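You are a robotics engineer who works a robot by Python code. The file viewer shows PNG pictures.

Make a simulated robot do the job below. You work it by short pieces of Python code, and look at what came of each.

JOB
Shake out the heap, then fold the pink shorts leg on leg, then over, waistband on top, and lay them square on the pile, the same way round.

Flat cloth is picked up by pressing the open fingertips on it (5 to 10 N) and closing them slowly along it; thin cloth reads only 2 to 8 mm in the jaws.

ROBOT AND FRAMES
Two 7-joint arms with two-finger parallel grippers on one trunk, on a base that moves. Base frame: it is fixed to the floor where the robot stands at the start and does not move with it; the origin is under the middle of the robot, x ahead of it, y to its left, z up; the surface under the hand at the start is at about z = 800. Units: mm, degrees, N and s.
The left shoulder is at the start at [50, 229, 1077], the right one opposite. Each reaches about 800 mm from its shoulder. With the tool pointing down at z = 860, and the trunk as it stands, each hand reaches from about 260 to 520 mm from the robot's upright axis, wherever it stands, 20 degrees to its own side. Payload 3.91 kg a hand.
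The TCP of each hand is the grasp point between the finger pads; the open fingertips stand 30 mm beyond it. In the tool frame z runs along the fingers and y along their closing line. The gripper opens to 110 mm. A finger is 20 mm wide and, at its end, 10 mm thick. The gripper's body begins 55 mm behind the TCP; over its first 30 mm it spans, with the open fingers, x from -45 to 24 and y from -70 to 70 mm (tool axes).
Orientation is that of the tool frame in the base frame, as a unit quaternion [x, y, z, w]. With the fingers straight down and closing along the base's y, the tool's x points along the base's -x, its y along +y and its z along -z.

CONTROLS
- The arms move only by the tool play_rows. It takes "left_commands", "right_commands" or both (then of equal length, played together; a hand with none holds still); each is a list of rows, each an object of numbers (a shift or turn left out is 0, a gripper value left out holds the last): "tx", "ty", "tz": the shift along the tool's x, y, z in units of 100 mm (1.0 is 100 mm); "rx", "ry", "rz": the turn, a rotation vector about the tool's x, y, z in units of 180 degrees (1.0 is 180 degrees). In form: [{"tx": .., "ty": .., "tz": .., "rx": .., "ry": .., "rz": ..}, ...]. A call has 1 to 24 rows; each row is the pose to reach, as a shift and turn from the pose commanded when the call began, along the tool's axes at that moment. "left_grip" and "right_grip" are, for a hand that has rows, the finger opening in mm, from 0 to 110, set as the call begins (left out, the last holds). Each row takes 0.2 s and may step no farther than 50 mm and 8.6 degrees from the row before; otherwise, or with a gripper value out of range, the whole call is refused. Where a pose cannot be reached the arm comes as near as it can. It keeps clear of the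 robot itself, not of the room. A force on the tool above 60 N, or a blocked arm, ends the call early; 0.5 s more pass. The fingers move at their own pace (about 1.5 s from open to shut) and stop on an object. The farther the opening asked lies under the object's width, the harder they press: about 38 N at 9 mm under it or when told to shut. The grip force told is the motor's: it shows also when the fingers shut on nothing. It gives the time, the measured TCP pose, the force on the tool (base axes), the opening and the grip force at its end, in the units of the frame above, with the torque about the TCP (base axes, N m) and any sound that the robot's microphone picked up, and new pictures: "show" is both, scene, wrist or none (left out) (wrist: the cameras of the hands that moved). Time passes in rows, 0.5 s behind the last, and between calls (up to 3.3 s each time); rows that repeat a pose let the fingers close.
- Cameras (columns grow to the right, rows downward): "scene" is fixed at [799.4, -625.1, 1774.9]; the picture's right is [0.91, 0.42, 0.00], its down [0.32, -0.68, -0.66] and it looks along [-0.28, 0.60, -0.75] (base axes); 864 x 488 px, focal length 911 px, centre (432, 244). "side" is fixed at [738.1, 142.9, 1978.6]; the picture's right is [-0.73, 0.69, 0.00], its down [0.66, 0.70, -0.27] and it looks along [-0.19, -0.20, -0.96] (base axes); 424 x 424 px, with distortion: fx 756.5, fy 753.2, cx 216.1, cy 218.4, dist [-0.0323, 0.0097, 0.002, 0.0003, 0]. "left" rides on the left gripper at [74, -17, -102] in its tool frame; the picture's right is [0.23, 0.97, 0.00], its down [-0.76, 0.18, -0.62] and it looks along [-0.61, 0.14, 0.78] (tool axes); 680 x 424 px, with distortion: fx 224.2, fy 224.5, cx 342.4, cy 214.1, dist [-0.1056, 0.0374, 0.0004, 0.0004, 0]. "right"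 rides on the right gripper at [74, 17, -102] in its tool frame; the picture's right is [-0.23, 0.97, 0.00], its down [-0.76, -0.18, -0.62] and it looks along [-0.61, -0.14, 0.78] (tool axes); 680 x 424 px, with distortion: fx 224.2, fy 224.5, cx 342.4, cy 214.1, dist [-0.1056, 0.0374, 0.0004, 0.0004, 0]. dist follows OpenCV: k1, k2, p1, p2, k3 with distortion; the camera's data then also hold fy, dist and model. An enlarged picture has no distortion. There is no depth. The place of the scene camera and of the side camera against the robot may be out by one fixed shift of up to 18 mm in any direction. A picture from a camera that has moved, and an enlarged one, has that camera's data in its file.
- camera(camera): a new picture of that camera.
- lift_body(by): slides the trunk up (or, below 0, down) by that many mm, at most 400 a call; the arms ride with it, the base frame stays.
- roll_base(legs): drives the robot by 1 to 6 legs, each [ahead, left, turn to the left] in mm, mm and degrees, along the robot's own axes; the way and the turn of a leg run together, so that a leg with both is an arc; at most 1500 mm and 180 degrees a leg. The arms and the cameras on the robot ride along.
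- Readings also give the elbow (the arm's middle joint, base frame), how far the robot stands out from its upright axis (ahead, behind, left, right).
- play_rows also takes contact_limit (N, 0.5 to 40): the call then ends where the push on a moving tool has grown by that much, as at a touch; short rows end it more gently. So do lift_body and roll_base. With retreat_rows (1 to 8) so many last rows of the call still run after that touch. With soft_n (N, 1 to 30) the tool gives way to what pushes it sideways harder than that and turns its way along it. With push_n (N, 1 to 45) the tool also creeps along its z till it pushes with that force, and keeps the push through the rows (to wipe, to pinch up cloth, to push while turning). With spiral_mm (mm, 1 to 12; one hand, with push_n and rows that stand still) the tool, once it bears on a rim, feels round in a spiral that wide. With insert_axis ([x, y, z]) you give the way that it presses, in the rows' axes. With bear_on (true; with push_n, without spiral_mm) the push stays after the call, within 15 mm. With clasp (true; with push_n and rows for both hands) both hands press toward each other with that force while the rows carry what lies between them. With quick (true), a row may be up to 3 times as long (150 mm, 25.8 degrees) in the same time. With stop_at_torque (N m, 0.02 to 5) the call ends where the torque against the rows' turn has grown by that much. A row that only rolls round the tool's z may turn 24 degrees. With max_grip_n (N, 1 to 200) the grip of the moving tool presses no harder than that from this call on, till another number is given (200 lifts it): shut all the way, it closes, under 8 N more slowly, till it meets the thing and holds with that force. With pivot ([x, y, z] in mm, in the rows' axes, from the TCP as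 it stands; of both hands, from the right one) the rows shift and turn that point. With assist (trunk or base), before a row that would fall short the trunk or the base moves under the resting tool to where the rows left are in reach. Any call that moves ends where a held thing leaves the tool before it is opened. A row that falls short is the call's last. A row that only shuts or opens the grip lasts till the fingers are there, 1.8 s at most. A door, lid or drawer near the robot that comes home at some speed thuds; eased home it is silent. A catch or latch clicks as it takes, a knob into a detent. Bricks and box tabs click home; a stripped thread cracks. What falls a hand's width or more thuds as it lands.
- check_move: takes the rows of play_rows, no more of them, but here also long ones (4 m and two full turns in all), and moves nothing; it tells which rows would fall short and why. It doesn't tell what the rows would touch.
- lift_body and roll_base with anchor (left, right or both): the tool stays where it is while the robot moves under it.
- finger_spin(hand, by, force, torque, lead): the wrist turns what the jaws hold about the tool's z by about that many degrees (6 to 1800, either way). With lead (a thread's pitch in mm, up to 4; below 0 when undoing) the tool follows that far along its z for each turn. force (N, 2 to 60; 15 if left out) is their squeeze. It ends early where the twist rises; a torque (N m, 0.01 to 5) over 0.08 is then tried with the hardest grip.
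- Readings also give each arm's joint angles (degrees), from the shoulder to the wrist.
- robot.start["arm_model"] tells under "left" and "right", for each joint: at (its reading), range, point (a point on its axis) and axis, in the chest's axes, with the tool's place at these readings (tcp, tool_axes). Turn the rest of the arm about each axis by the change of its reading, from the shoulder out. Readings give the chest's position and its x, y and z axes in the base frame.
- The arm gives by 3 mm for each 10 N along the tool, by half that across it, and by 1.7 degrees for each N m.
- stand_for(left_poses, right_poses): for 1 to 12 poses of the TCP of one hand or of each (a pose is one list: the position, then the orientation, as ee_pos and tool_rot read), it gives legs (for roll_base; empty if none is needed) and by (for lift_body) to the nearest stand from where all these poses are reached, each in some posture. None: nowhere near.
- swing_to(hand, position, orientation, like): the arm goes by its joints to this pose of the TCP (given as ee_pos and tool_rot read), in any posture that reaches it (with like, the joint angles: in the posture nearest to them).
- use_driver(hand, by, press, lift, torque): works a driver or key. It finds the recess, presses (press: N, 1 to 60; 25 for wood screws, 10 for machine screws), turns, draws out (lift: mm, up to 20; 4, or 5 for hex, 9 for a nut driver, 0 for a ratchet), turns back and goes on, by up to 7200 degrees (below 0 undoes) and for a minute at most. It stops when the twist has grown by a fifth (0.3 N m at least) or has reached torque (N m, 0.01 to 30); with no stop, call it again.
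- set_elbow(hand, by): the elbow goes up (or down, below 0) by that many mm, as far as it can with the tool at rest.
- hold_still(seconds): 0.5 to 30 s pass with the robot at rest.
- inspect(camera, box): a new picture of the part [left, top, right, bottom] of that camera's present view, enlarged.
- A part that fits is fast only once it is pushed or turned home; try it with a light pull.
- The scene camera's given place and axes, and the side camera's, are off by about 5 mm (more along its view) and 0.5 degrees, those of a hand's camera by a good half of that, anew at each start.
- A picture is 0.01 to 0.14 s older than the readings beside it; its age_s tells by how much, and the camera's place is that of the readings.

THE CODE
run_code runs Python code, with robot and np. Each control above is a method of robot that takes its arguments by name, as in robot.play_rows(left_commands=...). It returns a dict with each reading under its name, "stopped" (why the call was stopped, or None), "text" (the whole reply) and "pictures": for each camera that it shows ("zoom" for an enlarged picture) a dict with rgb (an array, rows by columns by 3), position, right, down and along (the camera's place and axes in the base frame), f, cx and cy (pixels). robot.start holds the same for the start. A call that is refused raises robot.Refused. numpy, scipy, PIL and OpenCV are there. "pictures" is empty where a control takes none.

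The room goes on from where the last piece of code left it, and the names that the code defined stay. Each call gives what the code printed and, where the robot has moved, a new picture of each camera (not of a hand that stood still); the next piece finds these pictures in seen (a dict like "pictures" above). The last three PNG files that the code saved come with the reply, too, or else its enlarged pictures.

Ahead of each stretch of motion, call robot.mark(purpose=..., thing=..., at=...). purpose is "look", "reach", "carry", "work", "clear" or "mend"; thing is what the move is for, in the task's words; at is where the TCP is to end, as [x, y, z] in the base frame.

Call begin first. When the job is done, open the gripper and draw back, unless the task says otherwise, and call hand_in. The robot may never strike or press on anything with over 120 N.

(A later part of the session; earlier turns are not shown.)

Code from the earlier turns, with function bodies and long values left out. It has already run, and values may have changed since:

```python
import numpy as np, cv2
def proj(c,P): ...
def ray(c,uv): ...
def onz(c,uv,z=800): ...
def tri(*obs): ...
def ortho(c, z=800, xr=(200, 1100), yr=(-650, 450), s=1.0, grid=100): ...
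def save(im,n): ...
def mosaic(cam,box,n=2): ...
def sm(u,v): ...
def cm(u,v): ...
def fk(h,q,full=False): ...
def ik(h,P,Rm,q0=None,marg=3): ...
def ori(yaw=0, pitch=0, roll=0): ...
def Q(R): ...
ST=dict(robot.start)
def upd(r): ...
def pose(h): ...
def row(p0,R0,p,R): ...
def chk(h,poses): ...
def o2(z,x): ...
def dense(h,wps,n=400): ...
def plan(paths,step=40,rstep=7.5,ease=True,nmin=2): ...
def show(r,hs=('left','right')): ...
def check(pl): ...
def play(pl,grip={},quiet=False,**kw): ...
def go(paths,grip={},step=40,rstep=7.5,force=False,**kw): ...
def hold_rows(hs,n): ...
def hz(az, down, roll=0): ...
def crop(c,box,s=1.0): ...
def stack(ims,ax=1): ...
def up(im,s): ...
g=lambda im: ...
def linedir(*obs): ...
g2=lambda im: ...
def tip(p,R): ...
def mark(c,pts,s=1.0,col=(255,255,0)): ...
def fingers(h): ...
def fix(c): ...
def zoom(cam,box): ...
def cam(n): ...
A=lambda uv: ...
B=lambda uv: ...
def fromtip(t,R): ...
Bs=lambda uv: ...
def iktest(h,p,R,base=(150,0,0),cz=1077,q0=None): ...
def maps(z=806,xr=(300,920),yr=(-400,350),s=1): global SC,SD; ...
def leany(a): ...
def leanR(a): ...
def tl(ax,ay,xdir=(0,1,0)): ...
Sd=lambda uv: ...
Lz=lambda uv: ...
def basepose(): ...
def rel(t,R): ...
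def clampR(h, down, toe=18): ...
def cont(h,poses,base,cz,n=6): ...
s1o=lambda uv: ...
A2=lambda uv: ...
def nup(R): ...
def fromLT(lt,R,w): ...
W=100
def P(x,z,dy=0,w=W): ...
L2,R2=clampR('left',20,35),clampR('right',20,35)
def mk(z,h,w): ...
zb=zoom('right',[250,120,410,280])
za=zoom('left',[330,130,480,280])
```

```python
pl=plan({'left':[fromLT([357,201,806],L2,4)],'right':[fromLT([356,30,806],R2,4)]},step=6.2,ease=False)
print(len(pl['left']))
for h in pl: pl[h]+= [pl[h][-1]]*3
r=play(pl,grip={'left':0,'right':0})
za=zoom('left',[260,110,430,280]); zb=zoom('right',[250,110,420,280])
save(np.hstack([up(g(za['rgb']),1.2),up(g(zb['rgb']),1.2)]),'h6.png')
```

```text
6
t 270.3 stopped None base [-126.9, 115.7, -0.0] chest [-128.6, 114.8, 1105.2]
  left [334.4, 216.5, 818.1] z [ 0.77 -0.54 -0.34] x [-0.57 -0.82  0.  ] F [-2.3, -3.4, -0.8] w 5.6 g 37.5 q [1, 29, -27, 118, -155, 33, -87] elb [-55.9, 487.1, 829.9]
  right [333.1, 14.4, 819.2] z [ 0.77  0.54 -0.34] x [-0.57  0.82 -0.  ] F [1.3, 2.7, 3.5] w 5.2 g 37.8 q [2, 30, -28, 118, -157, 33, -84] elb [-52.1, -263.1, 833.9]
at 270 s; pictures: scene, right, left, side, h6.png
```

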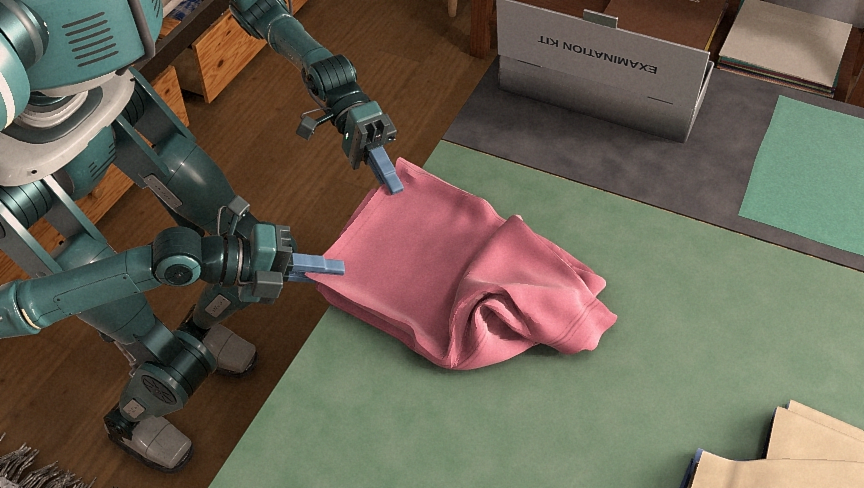

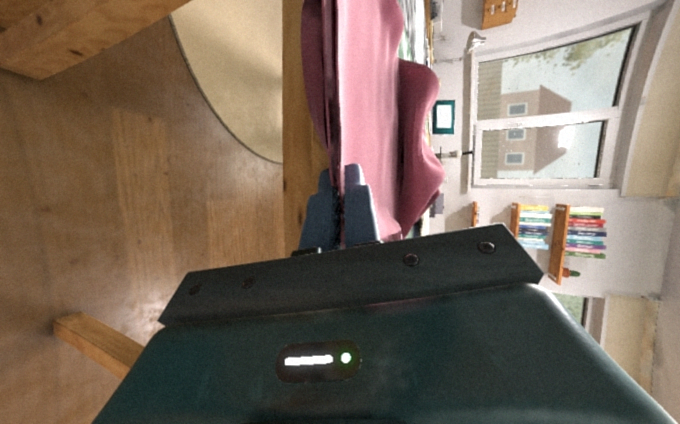

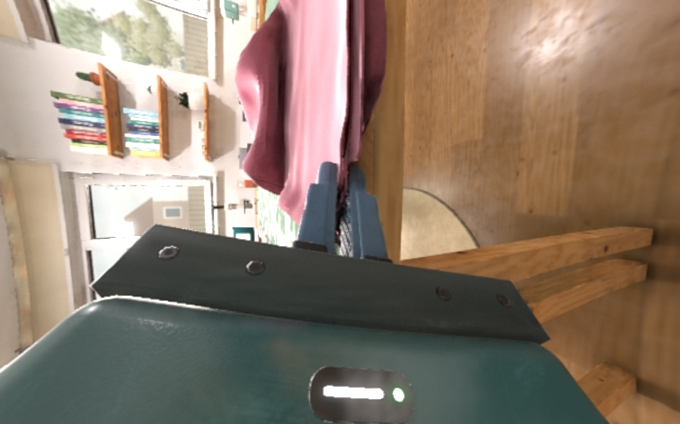

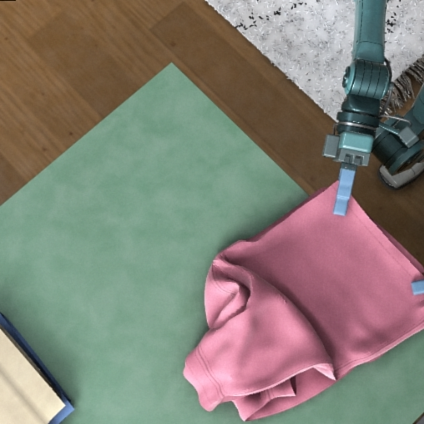

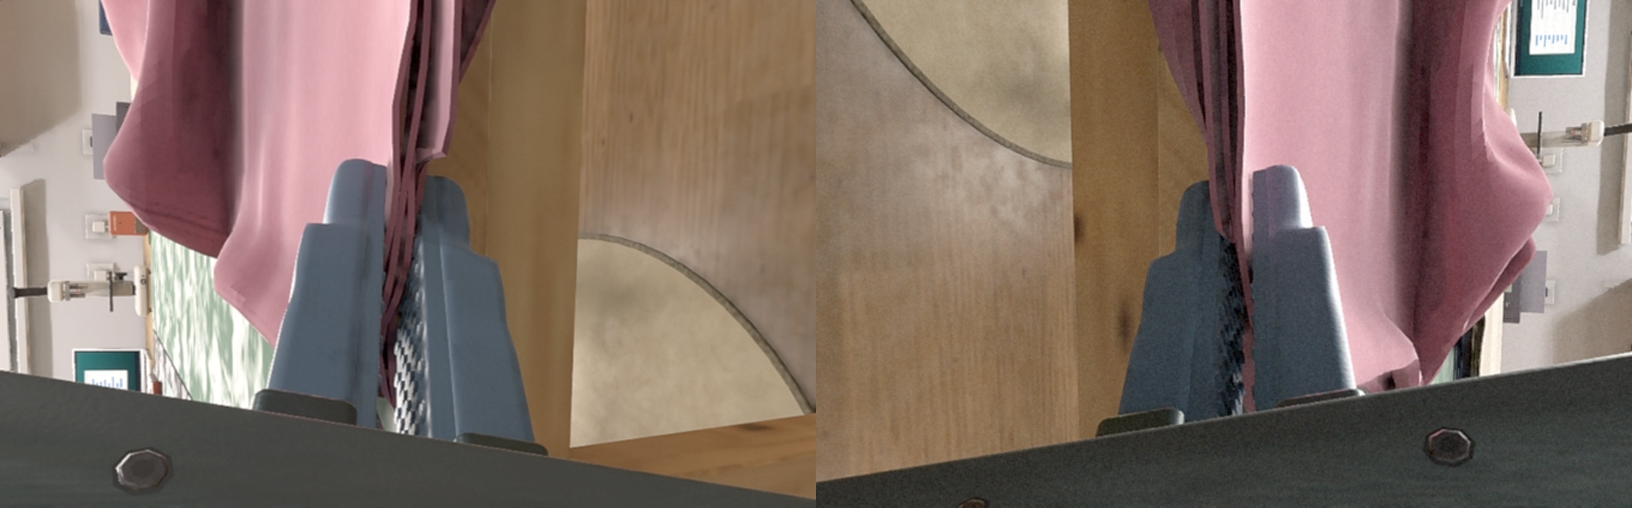

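```python
def HR(h,p,toe=32.7):
    s=-1 if h=='left' else 1; p=np.radians(p); t=np.radians(toe)
    f=np.array([np.cos(p),0,-np.sin(p)]); y=np.array([0,s,0.])
    return o2(np.cos(t)*f+np.sin(t)*y, -np.sin(t)*f+np.cos(t)*y)
tL=tip(*pose('left')); tR=tip(*pose('right')); print(tL,tR)
SEP=166
def both(lst,yc,sep=None):
    sep=sep or SEP
    return {'left':[fromtip([x,yc+sep/2,z],HR('left',p)) for x,z,p in lst],'right':[fromtip([x,yc-sep/2,z],HR('right',p)) for x,z,p in lst]}
path=both([(362,870,35),(395,1000,52),(430,1130,62)],115)
print(check(plan(path,36,6)))
robot.mark(purpose='work',thing='pink shorts, lifted by both hems for the second fold',at=[float(v) for v in path['left'][-1][0]+[0,0,175]])
r=go(path,step=36,rstep=6)
r=upd(robot.lift_body(by=172)); show(r,['left','right'])
```

```text
[357.5175283  200.35443135 807.85790557] [356.23488194  30.56952567 809.0351745 ]
every row is in reach
t 273.4 stopped None base [-127.0, 115.7, -0.0] chest [-128.5, 114.7, 1104.2]
  left [418.2, 214.1, 1152.1] z [ 0.4  -0.54 -0.74] x [-0.26 -0.84  0.48] F [-1.6, -0.4, -2.2] w 5.6 g 38.3 q [78, 23, -32, 89, -107, 100, -46] elb [209.0, 455.1, 1061.9]
  right [419.6, 15.9, 1151.1] z [ 0.39  0.54 -0.75] x [-0.25  0.84  0.47] F [0.4, 0.0, -1.0] w 4.8 g 38.3 q [78, 21, -31, 89, -109, 101, -47] elb [210.2, -217.9, 1058.9]
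t 276.0 stopped None base [-126.9, 115.7, -0.0] chest [-128.2, 114.6, 1277.6]
  left [419.2, 213.9, 1322.8] z [ 0.4  -0.54 -0.74] x [-0.26 -0.84  0.47] F [-1.7, -0.5, -2.5] w 5.6 g 38.0 q [78, 23, -33, 90, -107, 99, -46] elb [208.9, 455.9, 1234.1]
  right [420.1, 15.2, 1321.8] z [ 0.4   0.54 -0.75] x [-0.25  0.84  0.47] F [0.5, -0.3, -1.3] w 4.8 g 37.9 q [77, 22, -31, 89, -109, 101, -47] elb [208.9, -219.2, 1230.0]
at 276 s; pictures: scene, right, left, side
```

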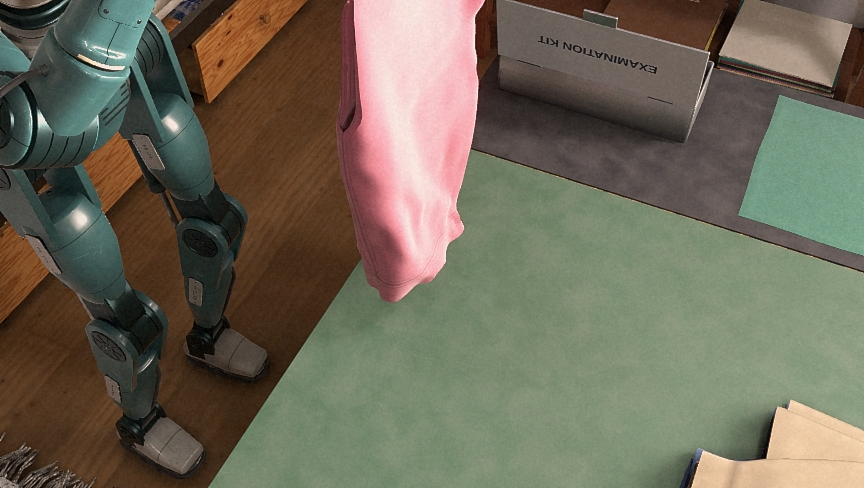

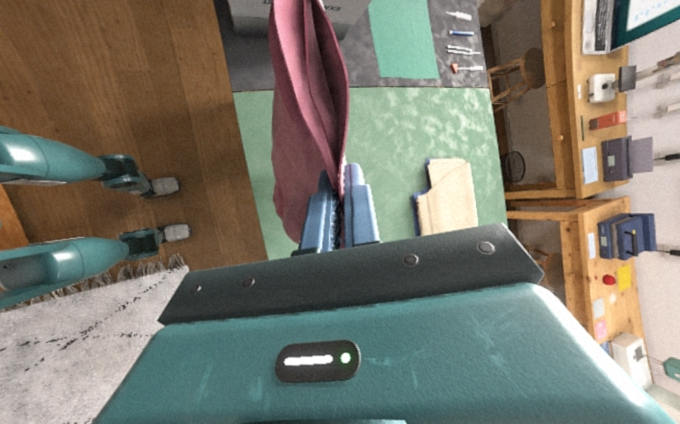

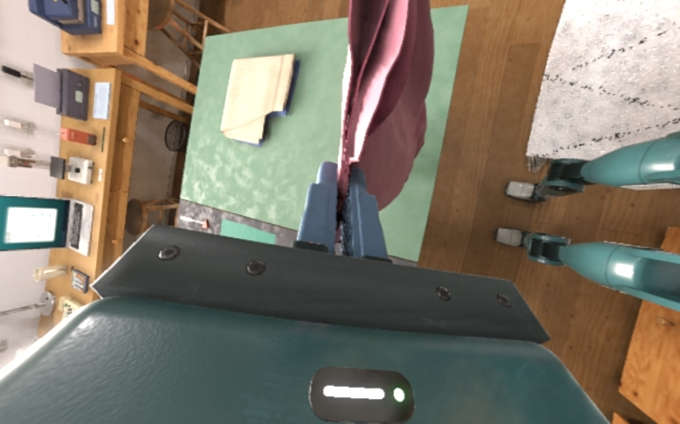

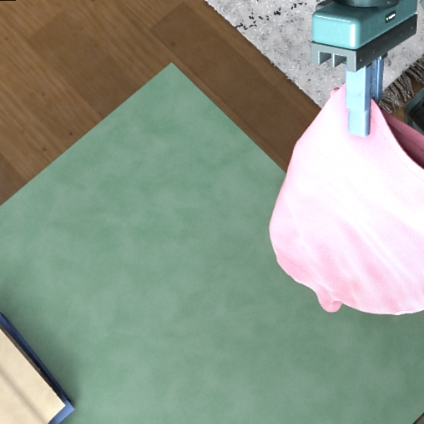

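```python
print(ST.keys())
r=upd(robot.roll_base(legs=[[235,-85,0]])); show(r,['left','right'])
z1=zoom('scene',[330,0,864,420])
save(z1['rgb'],'z1.png')
```

```text
dict_keys(['stopped', 'text', 'time_s', 'left_ee_pos', 'left_tool_rot', 'left_force', 'left_moment', 'left_gripper_width', 'left_grip_force', 'left_joint angles', 'left_elbow', 'right_ee_pos', 'right_tool_rot', 'right_force', 'right_moment', 'right_gripper_width', 'right_grip_force', 'right_joint angles', 'right_elbow', 'trunk travel left (down, up)', 'robot x, y, heading', 'stands out', 'chest position', 'chest axes', 'pictures', 'arm_model', "left joints allow a turn about the tool's z of", 'stopped in row 6 (left hand)', 'left_mean force', 'right_mean force', "right joints allow a turn about the tool's z of", 'stopped in row 6 (right hand)', 'stops so far', 'stopped in leg 1', 'cut short', 'stopped in row 4 (left hand)'])
t 281.5 stopped None base [102.9, 32.5, -0.1] chest [102.0, 29.0, 1277.5]
  left [649.2, 127.3, 1323.7] z [ 0.39 -0.54 -0.75] x [-0.26 -0.84  0.47] F [-1.6, -0.6, -2.1] w 5.6 g 38.1 q [78, 23, -33, 89, -107, 100, -46] elb [440.0, 369.0, 1236.1]
  right [649.9, -70.8, 1322.4] z [ 0.39  0.54 -0.75] x [-0.25  0.84  0.48] F [0.7, 0.2, -1.5] w 4.8 g 37.8 q [77, 21, -31, 89, -109, 101, -47] elb [438.8, -305.1, 1230.0]
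at 282 s; pictures: scene, right, left, side, z1.png
```

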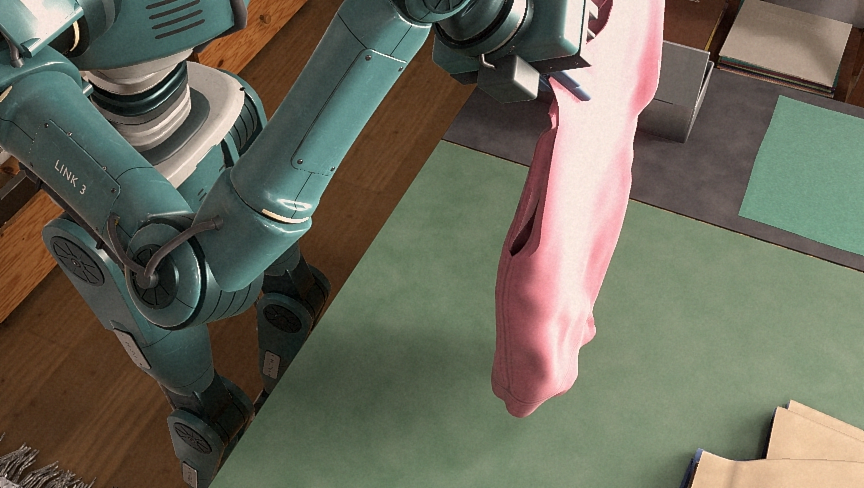

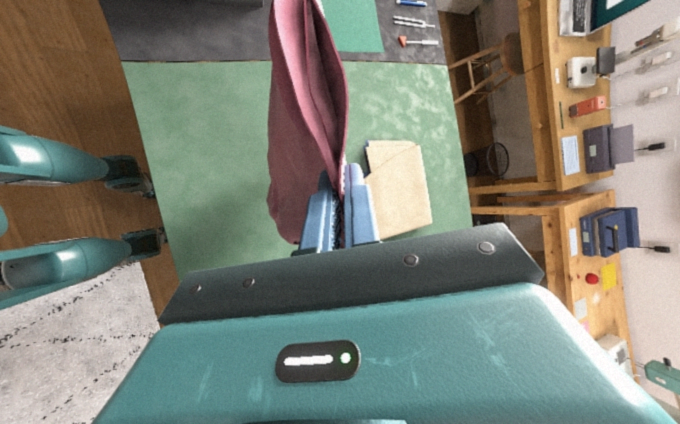

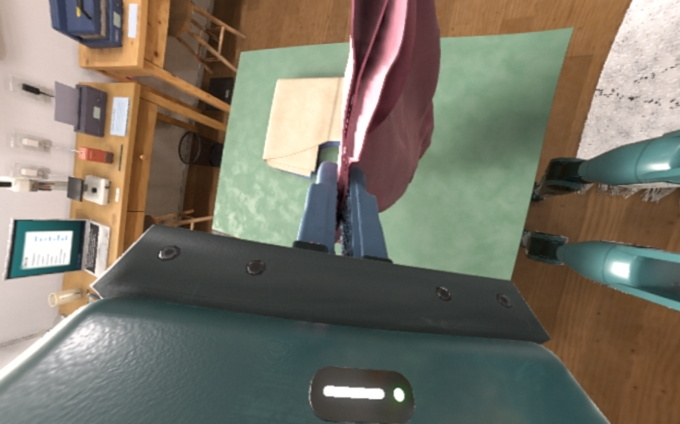

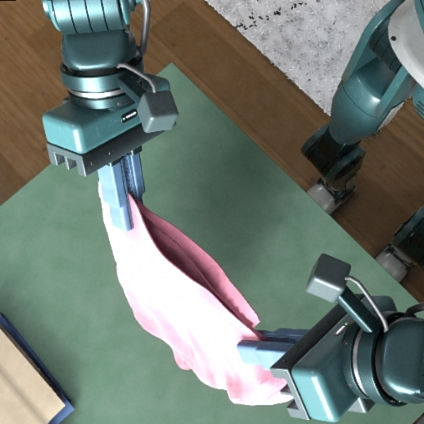

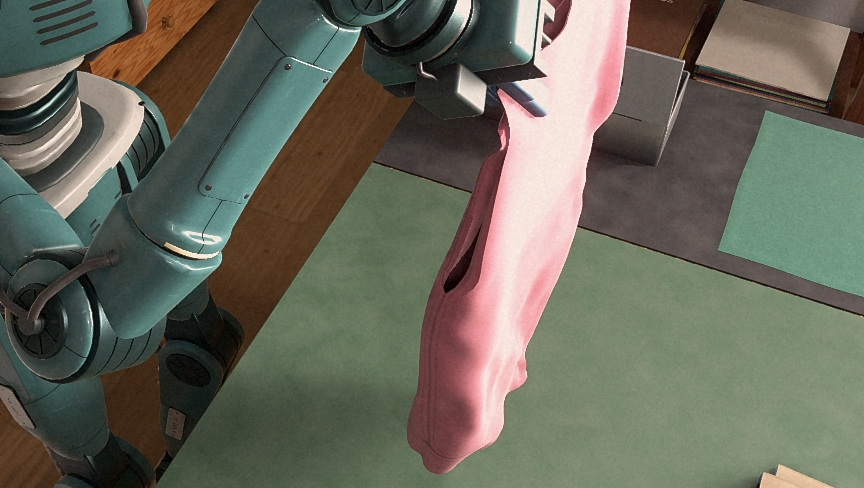

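```python
SC=cam('scene'); SD=cam('side'); A=cam('left'); B=cam('right')
def onx(c,uv,x):
    o,d=ray(c,uv); return o+d*(x-o[0])/d[0]
def ony(c,uv,y):
    o,d=ray(c,uv); return o+d*(y-o[1])/d[1]
z1=zoom('scene',[450,230,650,430]); z2=zoom('side',[90,200,320,424]); z3=zoom('left',[310,60,470,220]); z4=zoom('right',[220,100,380,260])
save(z1['rgb'],'z1.png'); save(z2['rgb'],'z2.png'); save(np.hstack([g(z3['rgb']),g(z4['rgb'])]),'z3.png')
for uv in [(520,417),(493,385),(576,385),(596,335),(512,255)]:
    print(uv,[np.round(onz(SC,uv,z)) for z in (850,870,890)])
print(tip(*pose('left')),tip(*pose('right')))
```

```text
(520, 417) [array([664., -91., 850.]), array([ 667., -103.,  870.]), array([ 670., -114.,  890.])]
(493, 385) [array([620., -64., 850.]), array([624., -76., 870.]), array([627., -88., 890.])]
(576, 385) [array([709., -23., 850.]), array([711., -36., 870.]), array([713., -49., 890.])]
(596, 335) [array([708.,  57., 850.]), array([710.,  42., 870.]), array([712.,  27., 890.])]
(512, 255) [array([566., 134., 850.]), array([571., 118., 870.]), array([576., 101., 890.])]
[ 660.97621103  111.18116009 1301.30571828] [ 661.64058464  -54.64263495 1300.0147766 ]
at 285 s; pictures: z1.png, z2.png, z3.png
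```

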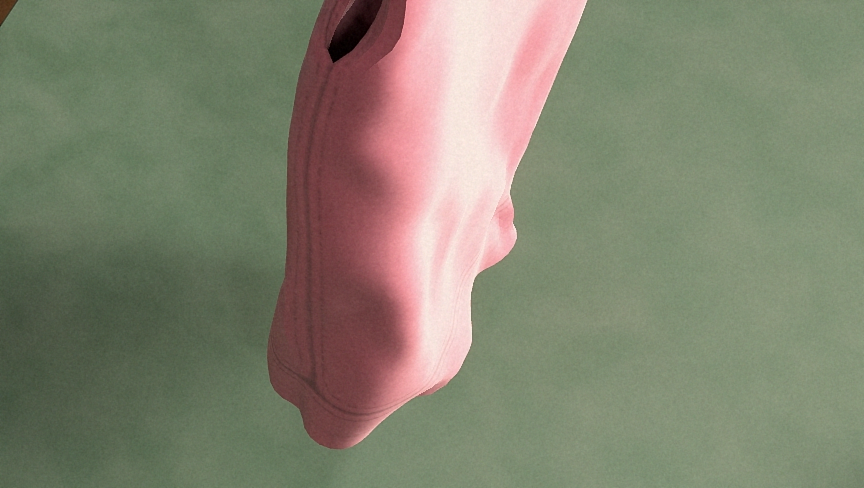

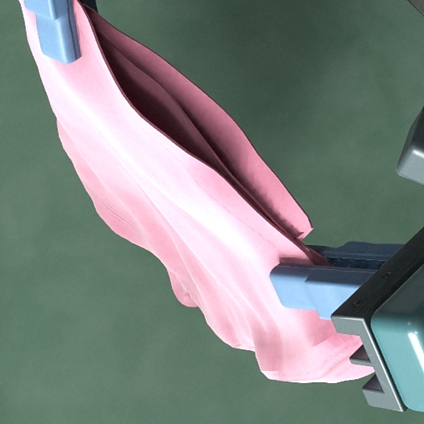

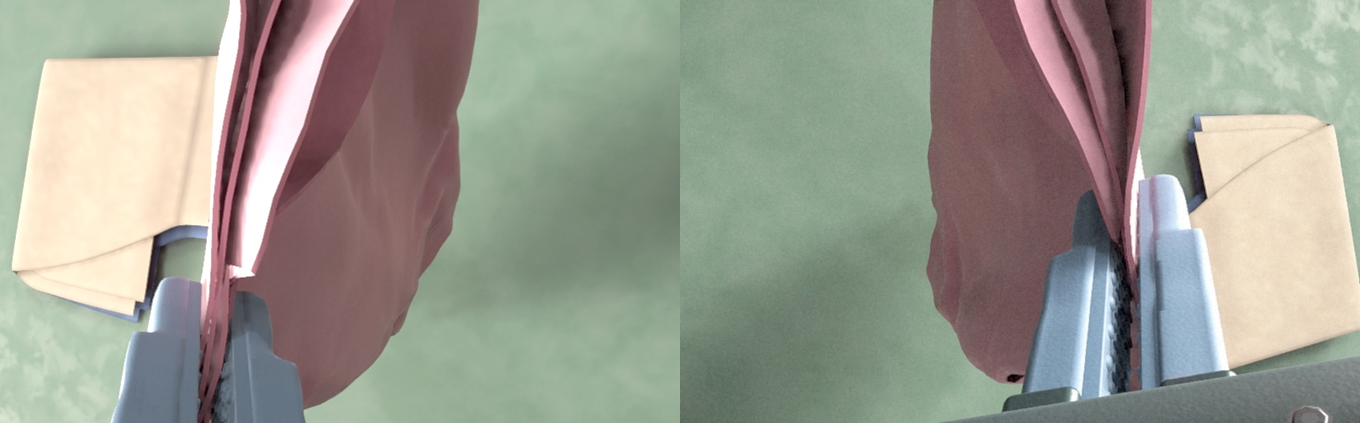

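```python
print(robot.start['arm_model']['left']['range'])
YC=28
full=[(645,1255,62),(560,1175,66),(470,1120,74),(385,1100,85),(345,1030,97),(338,985,105),(420,905,112),(505,822,118)]
def chk2(path,step=48,rstep=8.4):
    a={}
    for h,L in path.items():
        p0,R0=pose(h); a[h+'_commands']=[row(p0,R0,*w) for w in L]
    return robot.check_move(**a)['text']
print(chk2(both(full,YC)))
```

```text
[[-66.0, 170.0], [-23.0, 147.0], [-147.0, 147.0], [2.0, 144.0], [-164.0, 164.0], [-115.0, 115.0], [-172.0, 172.0]]
left hand would fall short: row 4, 5 (row 4: joint 4 at its end (1 is at the shoulder); short by 15.0 mm and 2.0 degrees; another posture of the arm reaches the last pose; with assist the robot looks for a place from which the rows are in reach)
right hand would fall short: row 4, 5 (row 4: joint 4 at its end (1 is at the shoulder); short by 12.0 mm and 1.0 degrees; another posture of the arm reaches the last pose; with assist the robot looks for a place from which the rows are in reach)
at 285 s; pictures: scene, side
```

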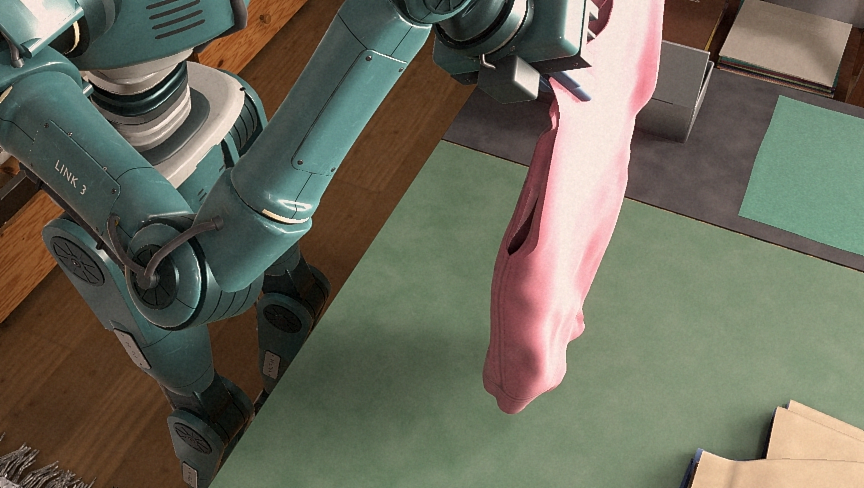

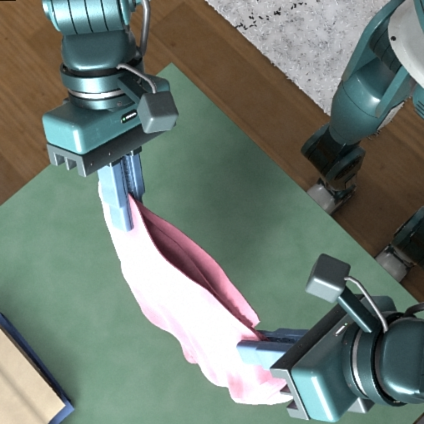

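```python
full=[(645,1252,63),(560,1172,70),(470,1120,82),(390,1100,93),(350,1035,104),(338,985,110),(420,905,115),(505,822,120)]
print(chk2(both(full,YC)))
robot.mark(purpose='work',thing='pink shorts, laying the waist half down for the second fold',at=[385,127,1125])
r=go(both(full[:3],YC),step=26,rstep=5)
save(maps(z=812,xr=(300,800),yr=(-200,250),s=1.4),'m.png')
```

```text
every row is in reach
t 287.9 stopped None base [103.3, 32.4, -0.1] chest [102.1, 29.1, 1277.9]
  left [466.1, 126.8, 1144.8] z [ 0.12 -0.54 -0.83] x [-0.08 -0.84  0.54] F [-1.3, -0.5, -2.2] w 5.6 g 37.8 q [44, 37, -31, 130, -100, 98, -21] elb [342.9, 437.0, 1110.1]
  right [466.0, -71.2, 1144.9] z [ 0.12  0.54 -0.83] x [-0.08  0.84  0.54] F [0.8, -0.3, -1.2] w 4.8 g 38.0 q [45, 38, -31, 130, -99, 97, -22] elb [340.9, -382.1, 1112.0]
at 288 s; pictures: scene, right, left, side, m.png
```

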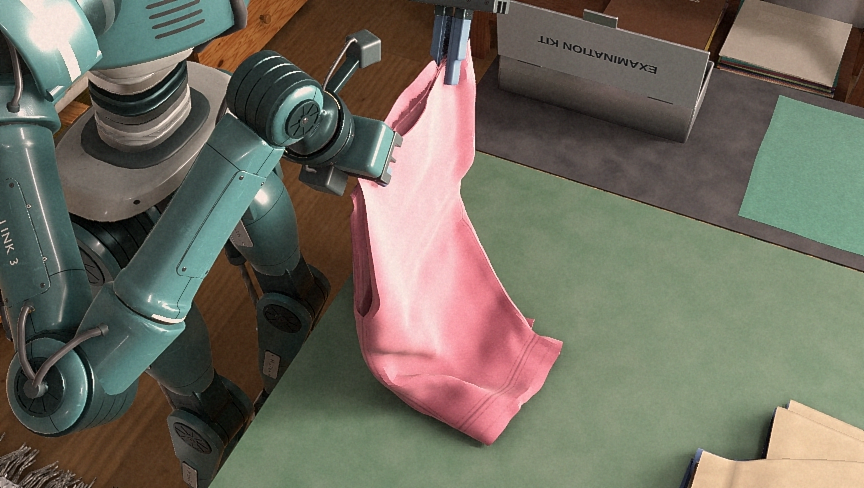

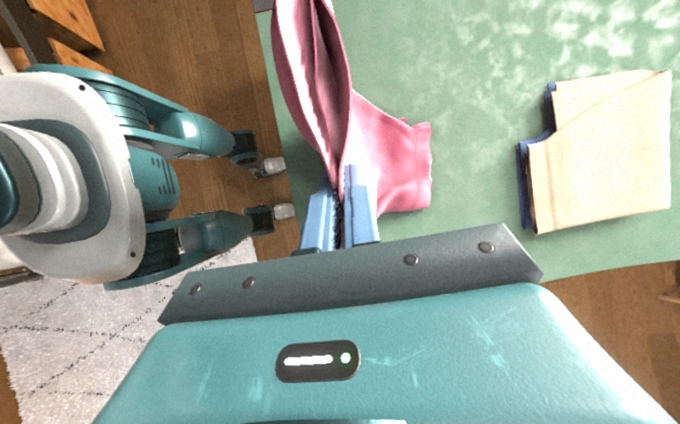

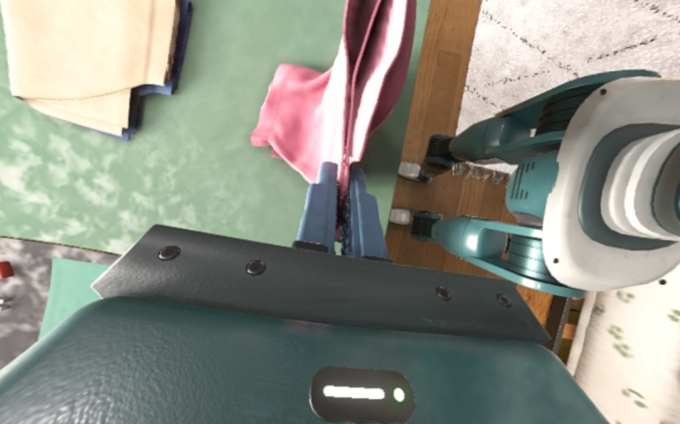

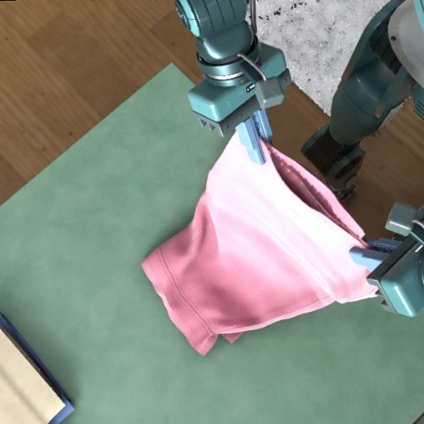

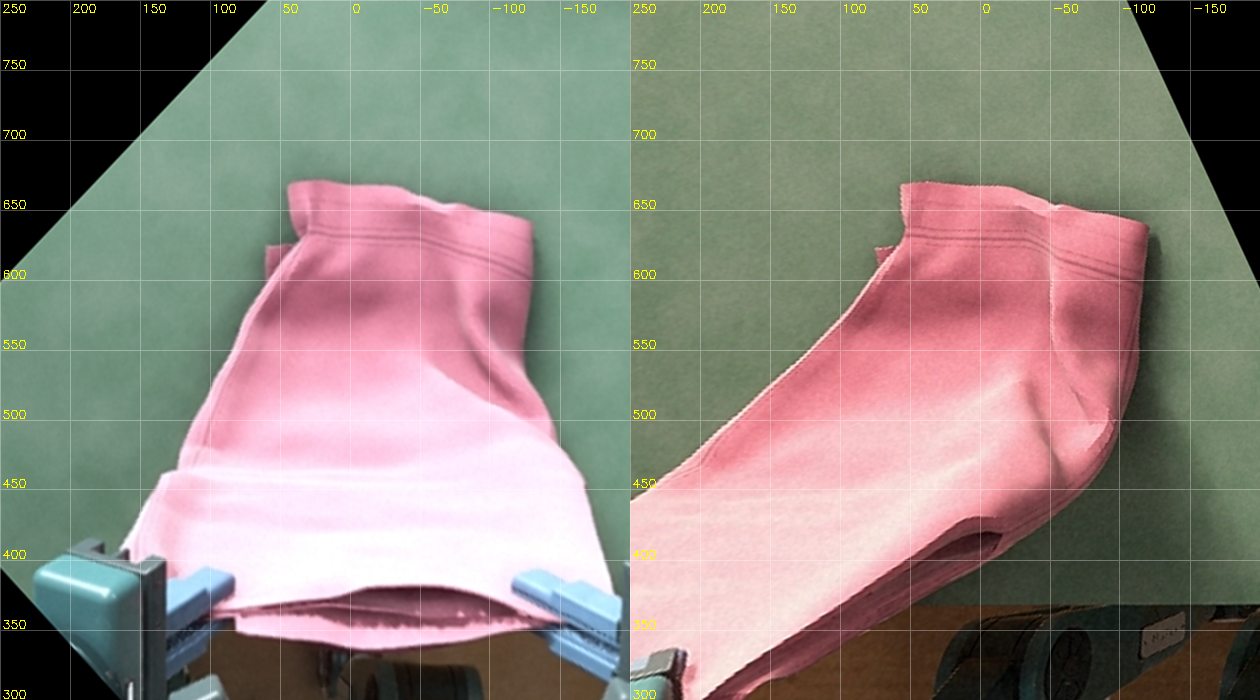

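```python
r=go(both([(478,1175,78)],YC),step=14,rstep=5)
save(maps(z=812,xr=(400,750),yr=(-200,200),s=1.6),'m.png')
save(zoom('scene',[370,260,610,460])['rgb'],'z1.png')
```

```text
t 290.1 stopped None base [103.3, 32.4, -0.1] chest [102.0, 29.1, 1277.4]
  left [473.2, 127.6, 1200.3] z [ 0.17 -0.54 -0.82] x [-0.11 -0.84  0.53] F [-1.3, -0.5, -2.5] w 5.6 g 38.1 q [56, 37, -31, 129, -94, 100, -18] elb [372.1, 436.1, 1149.1]
  right [473.3, -71.1, 1200.0] z [ 0.17  0.54 -0.82] x [-0.11  0.84  0.53] F [0.9, 0.0, -1.1] w 4.8 g 37.9 q [56, 38, -32, 128, -94, 99, -18] elb [369.0, -381.9, 1151.1]
at 291 s; pictures: scene, right, left, side, m.png, z1.png
```

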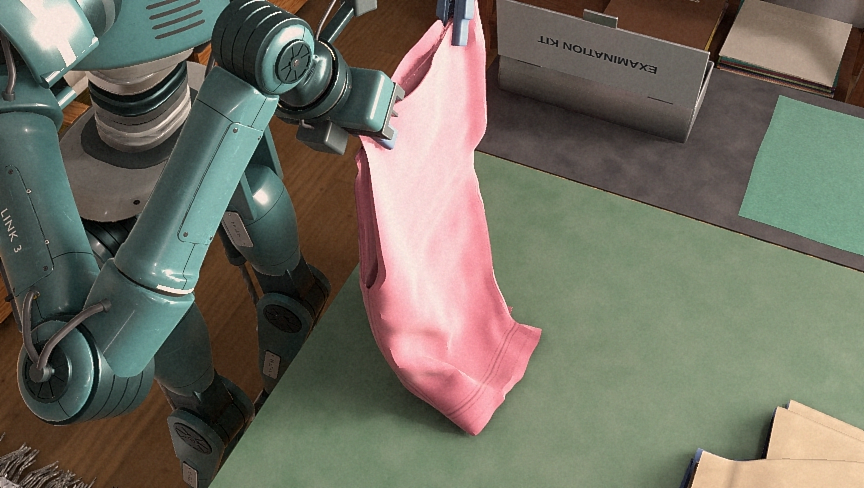

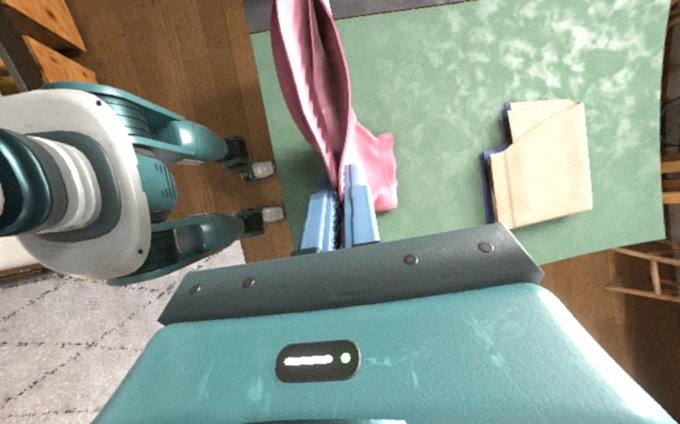

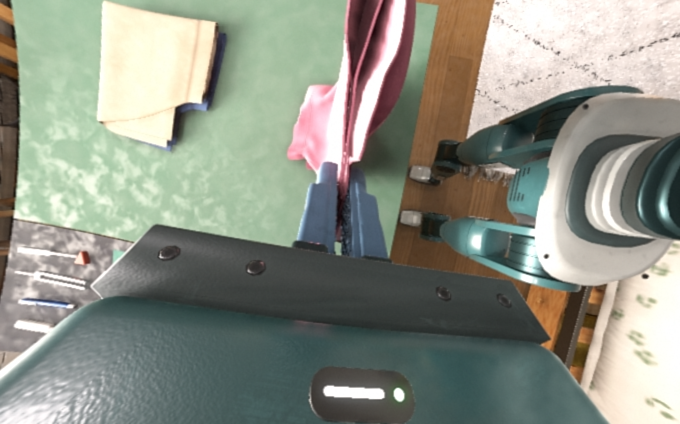

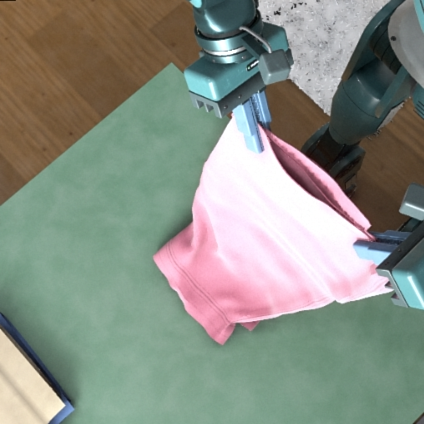

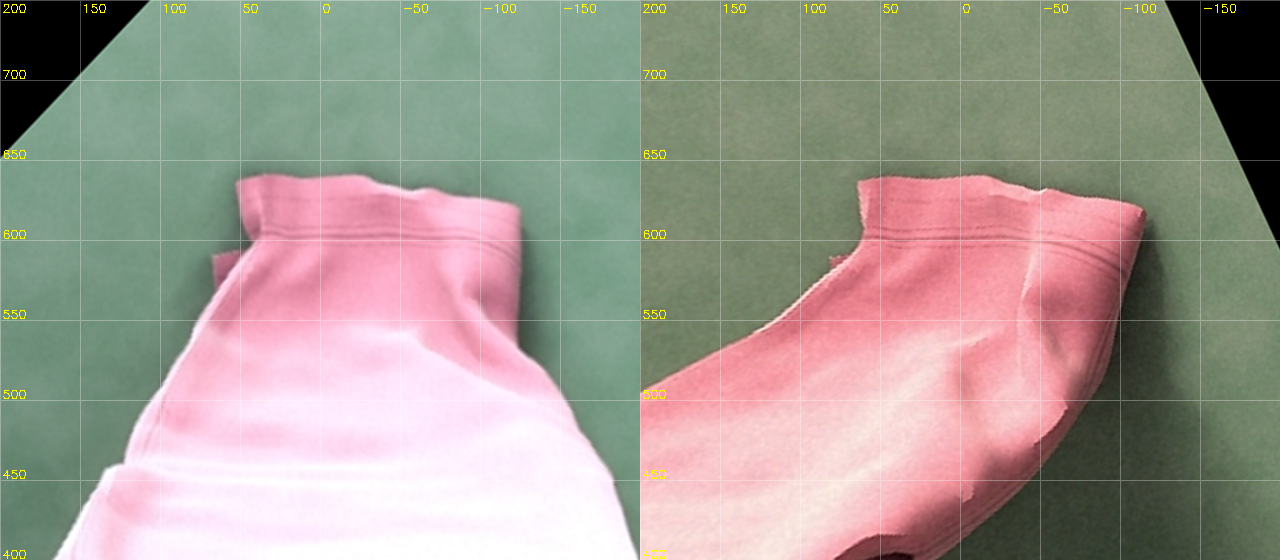

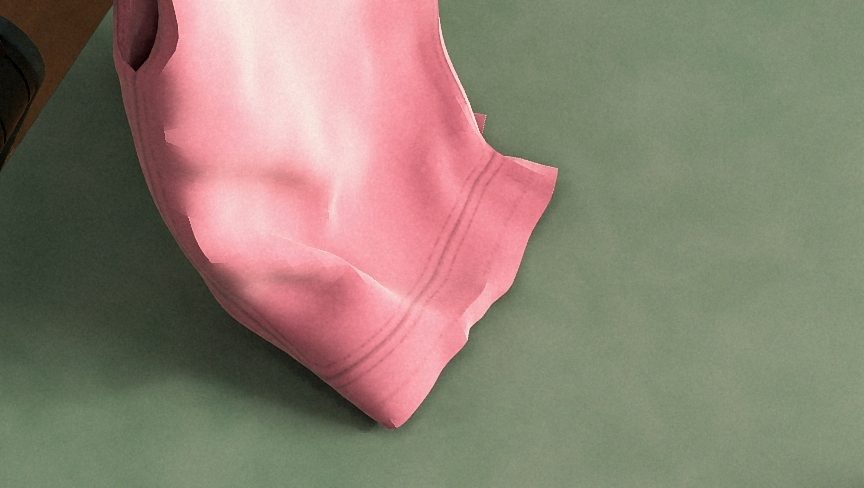

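```python
robot.mark(purpose='mend',thing='pink shorts, evening the two waistband layers',at=[700,127,1295])
p1=both([(560,1240,68),(660,1275,58),(715,1272,54)],YC)
print(chk2(p1))
r=go(p1,step=26,rstep=5)
SC=cam('scene'); SD=cam('side'); A=cam('left'); B=cam('right')
save(zoom('scene',[470,270,730,488])['rgb'],'z1.png')
```

```text
every row is in reach
t 294.6 stopped None base [103.3, 32.4, -0.1] chest [102.2, 29.0, 1277.2]
  left [698.6, 127.9, 1294.3] z [ 0.5  -0.54 -0.68] x [-0.31 -0.84  0.44] F [-1.7, -0.6, -2.2] w 5.6 g 38.2 q [77, 27, -40, 86, -109, 84, -54] elb [433.0, 383.9, 1230.2]
  right [700.4, -69.9, 1293.0] z [ 0.49  0.54 -0.68] x [-0.32  0.84  0.44] F [0.2, -0.1, -1.5] w 4.8 g 38.3 q [78, 26, -41, 84, -108, 84, -55] elb [432.1, -326.2, 1233.1]
at 295 s; pictures: scene, right, left, side, z1.png
```

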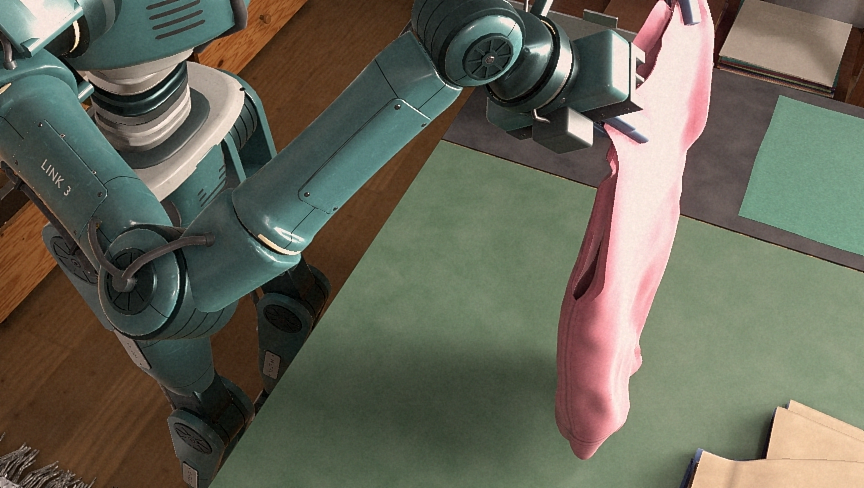

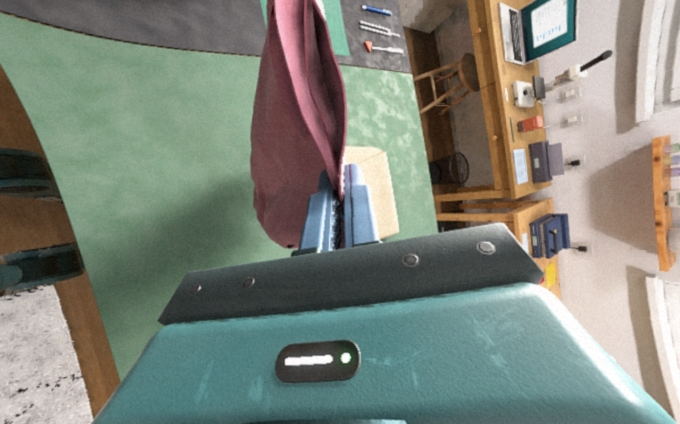

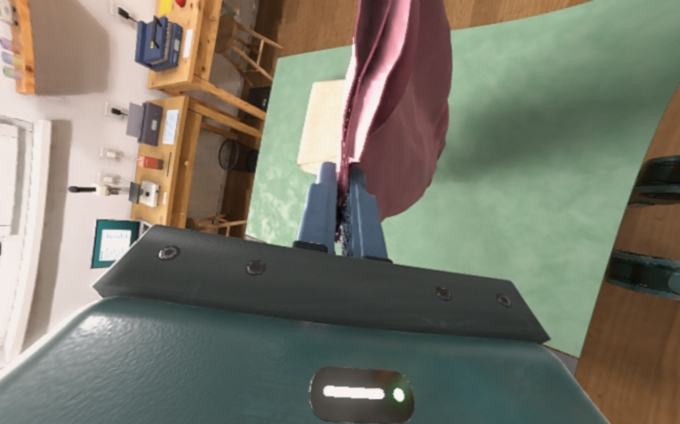

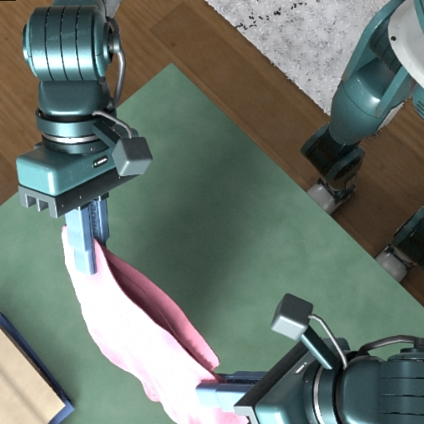

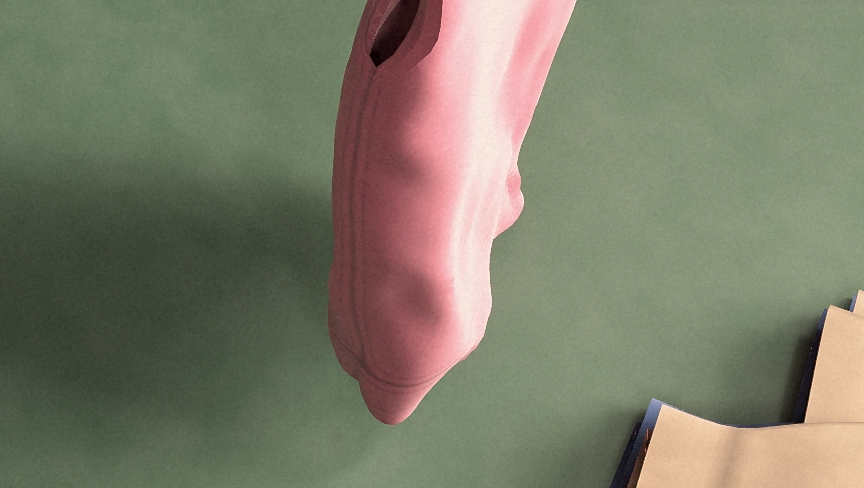

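```python
p1=both([(685,1236,57),(610,1222,65),(530,1208,74)],YC)
r=go(p1,step=22,rstep=5)
save(maps(z=812,xr=(400,750),yr=(-200,200),s=1.6),'m.png')
save(zoom('scene',[370,260,610,460])['rgb'],'z1.png')
```

```text
t 300.2 stopped None base [103.3, 32.4, -0.1] chest [102.3, 29.0, 1276.5]
  left [523.8, 128.0, 1230.6] z [ 0.23 -0.54 -0.81] x [-0.16 -0.84  0.52] F [-1.4, -0.5, -2.4] w 5.6 g 38.1 q [64, 37, -35, 119, -94, 97, -25] elb [389.9, 434.0, 1180.9]
  right [522.8, -70.9, 1231.2] z [ 0.24  0.53 -0.81] x [-0.15  0.84  0.51] F [1.0, -0.1, -0.8] w 4.8 g 38.3 q [66, 37, -37, 119, -94, 96, -24] elb [387.8, -379.1, 1185.9]
at 301 s; pictures: scene, right, left, side, m.png, z1.png
```

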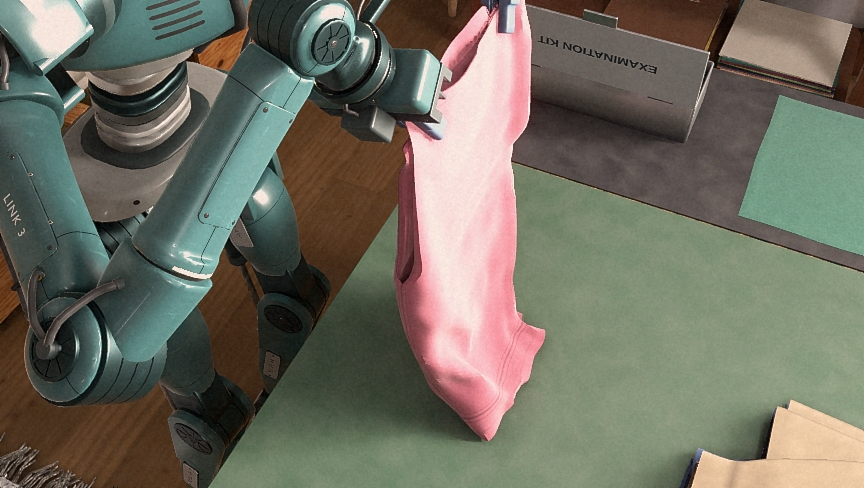

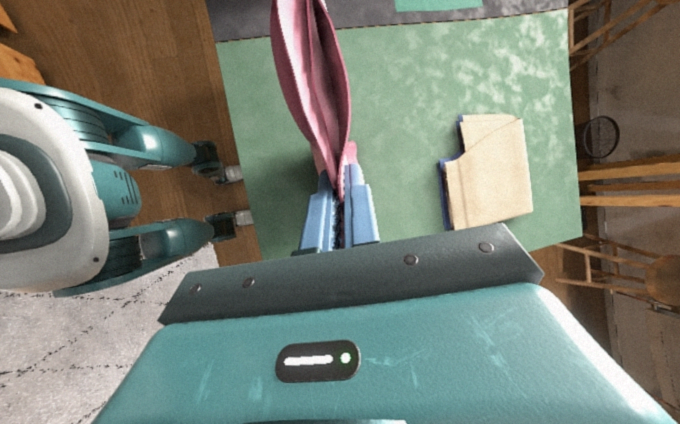

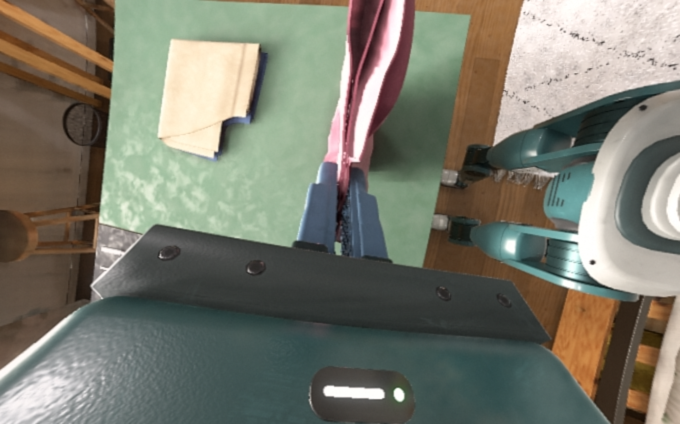

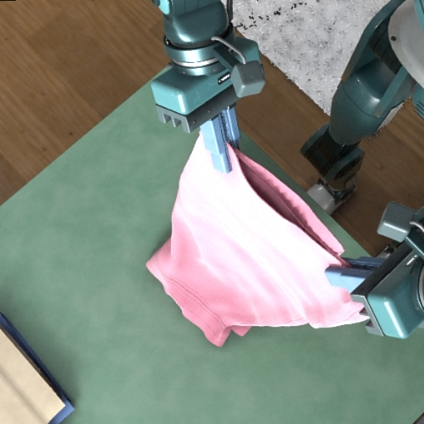

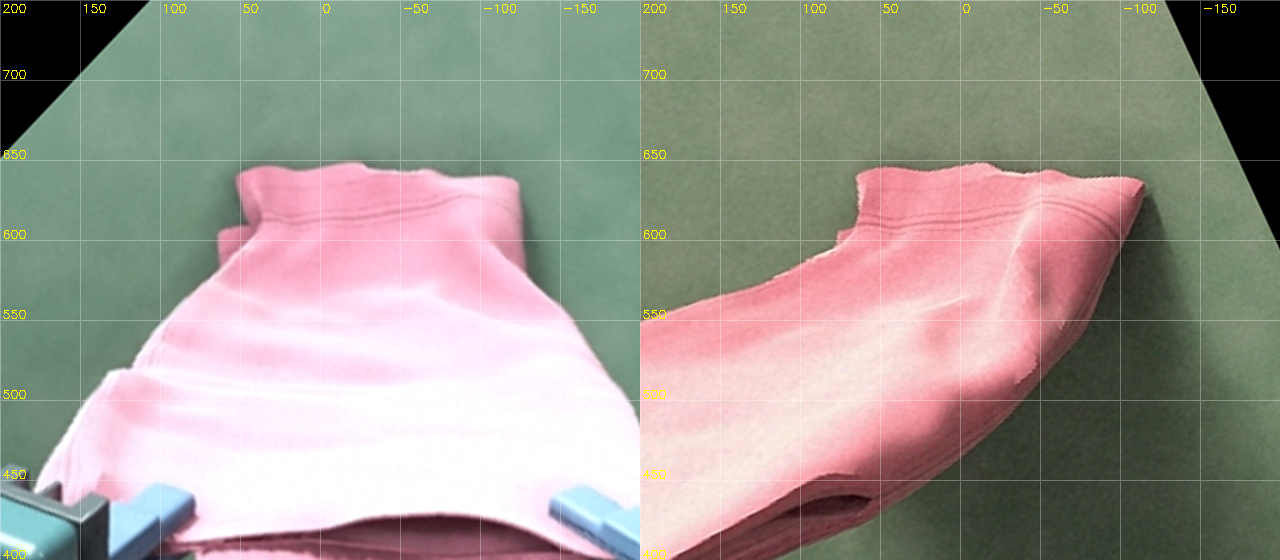

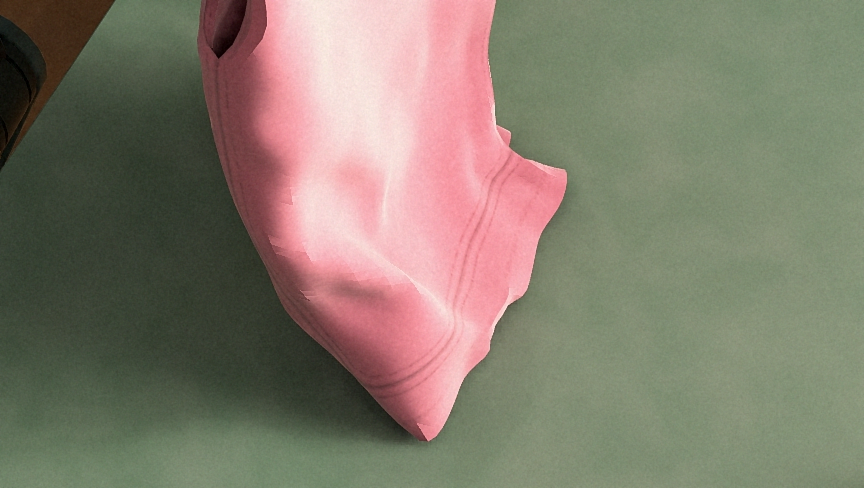

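```python
p1=both([(478,1200,80),(432,1158,87),(394,1112,95)],YC)
p2=both([(478,1200,80),(432,1158,87),(394,1112,95),(356,1052,104),(336,992,111),(415,905,116),(507,822,120)],YC)
print(chk2(p2))
robot.mark(purpose='work',thing='pink shorts, laying the waist half down for the second fold',at=[396,127,1137])
r=go(p1,step=22,rstep=5)
save(maps(z=812,xr=(350,700),yr=(-200,200),s=1.6),'m.png')
```

```text
every row is in reach
t 303.7 stopped None base [103.3, 32.4, -0.1] chest [102.2, 29.0, 1278.6]
  left [396.4, 126.3, 1137.3] z [-0.07 -0.54 -0.84] x [ 0.05 -0.84  0.54] F [-1.5, -0.6, -2.2] w 5.6 g 37.9 q [45, 44, -36, 137, -87, 94, -8] elb [330.2, 463.9, 1127.2]
  right [396.0, -71.4, 1137.4] z [-0.07  0.54 -0.84] x [0.04 0.84 0.54] F [1.1, -0.2, -1.1] w 4.8 g 38.1 q [46, 45, -36, 137, -86, 93, -10] elb [325.0, -411.0, 1131.1]
at 304 s; pictures: scene, right, left, side, m.png
```

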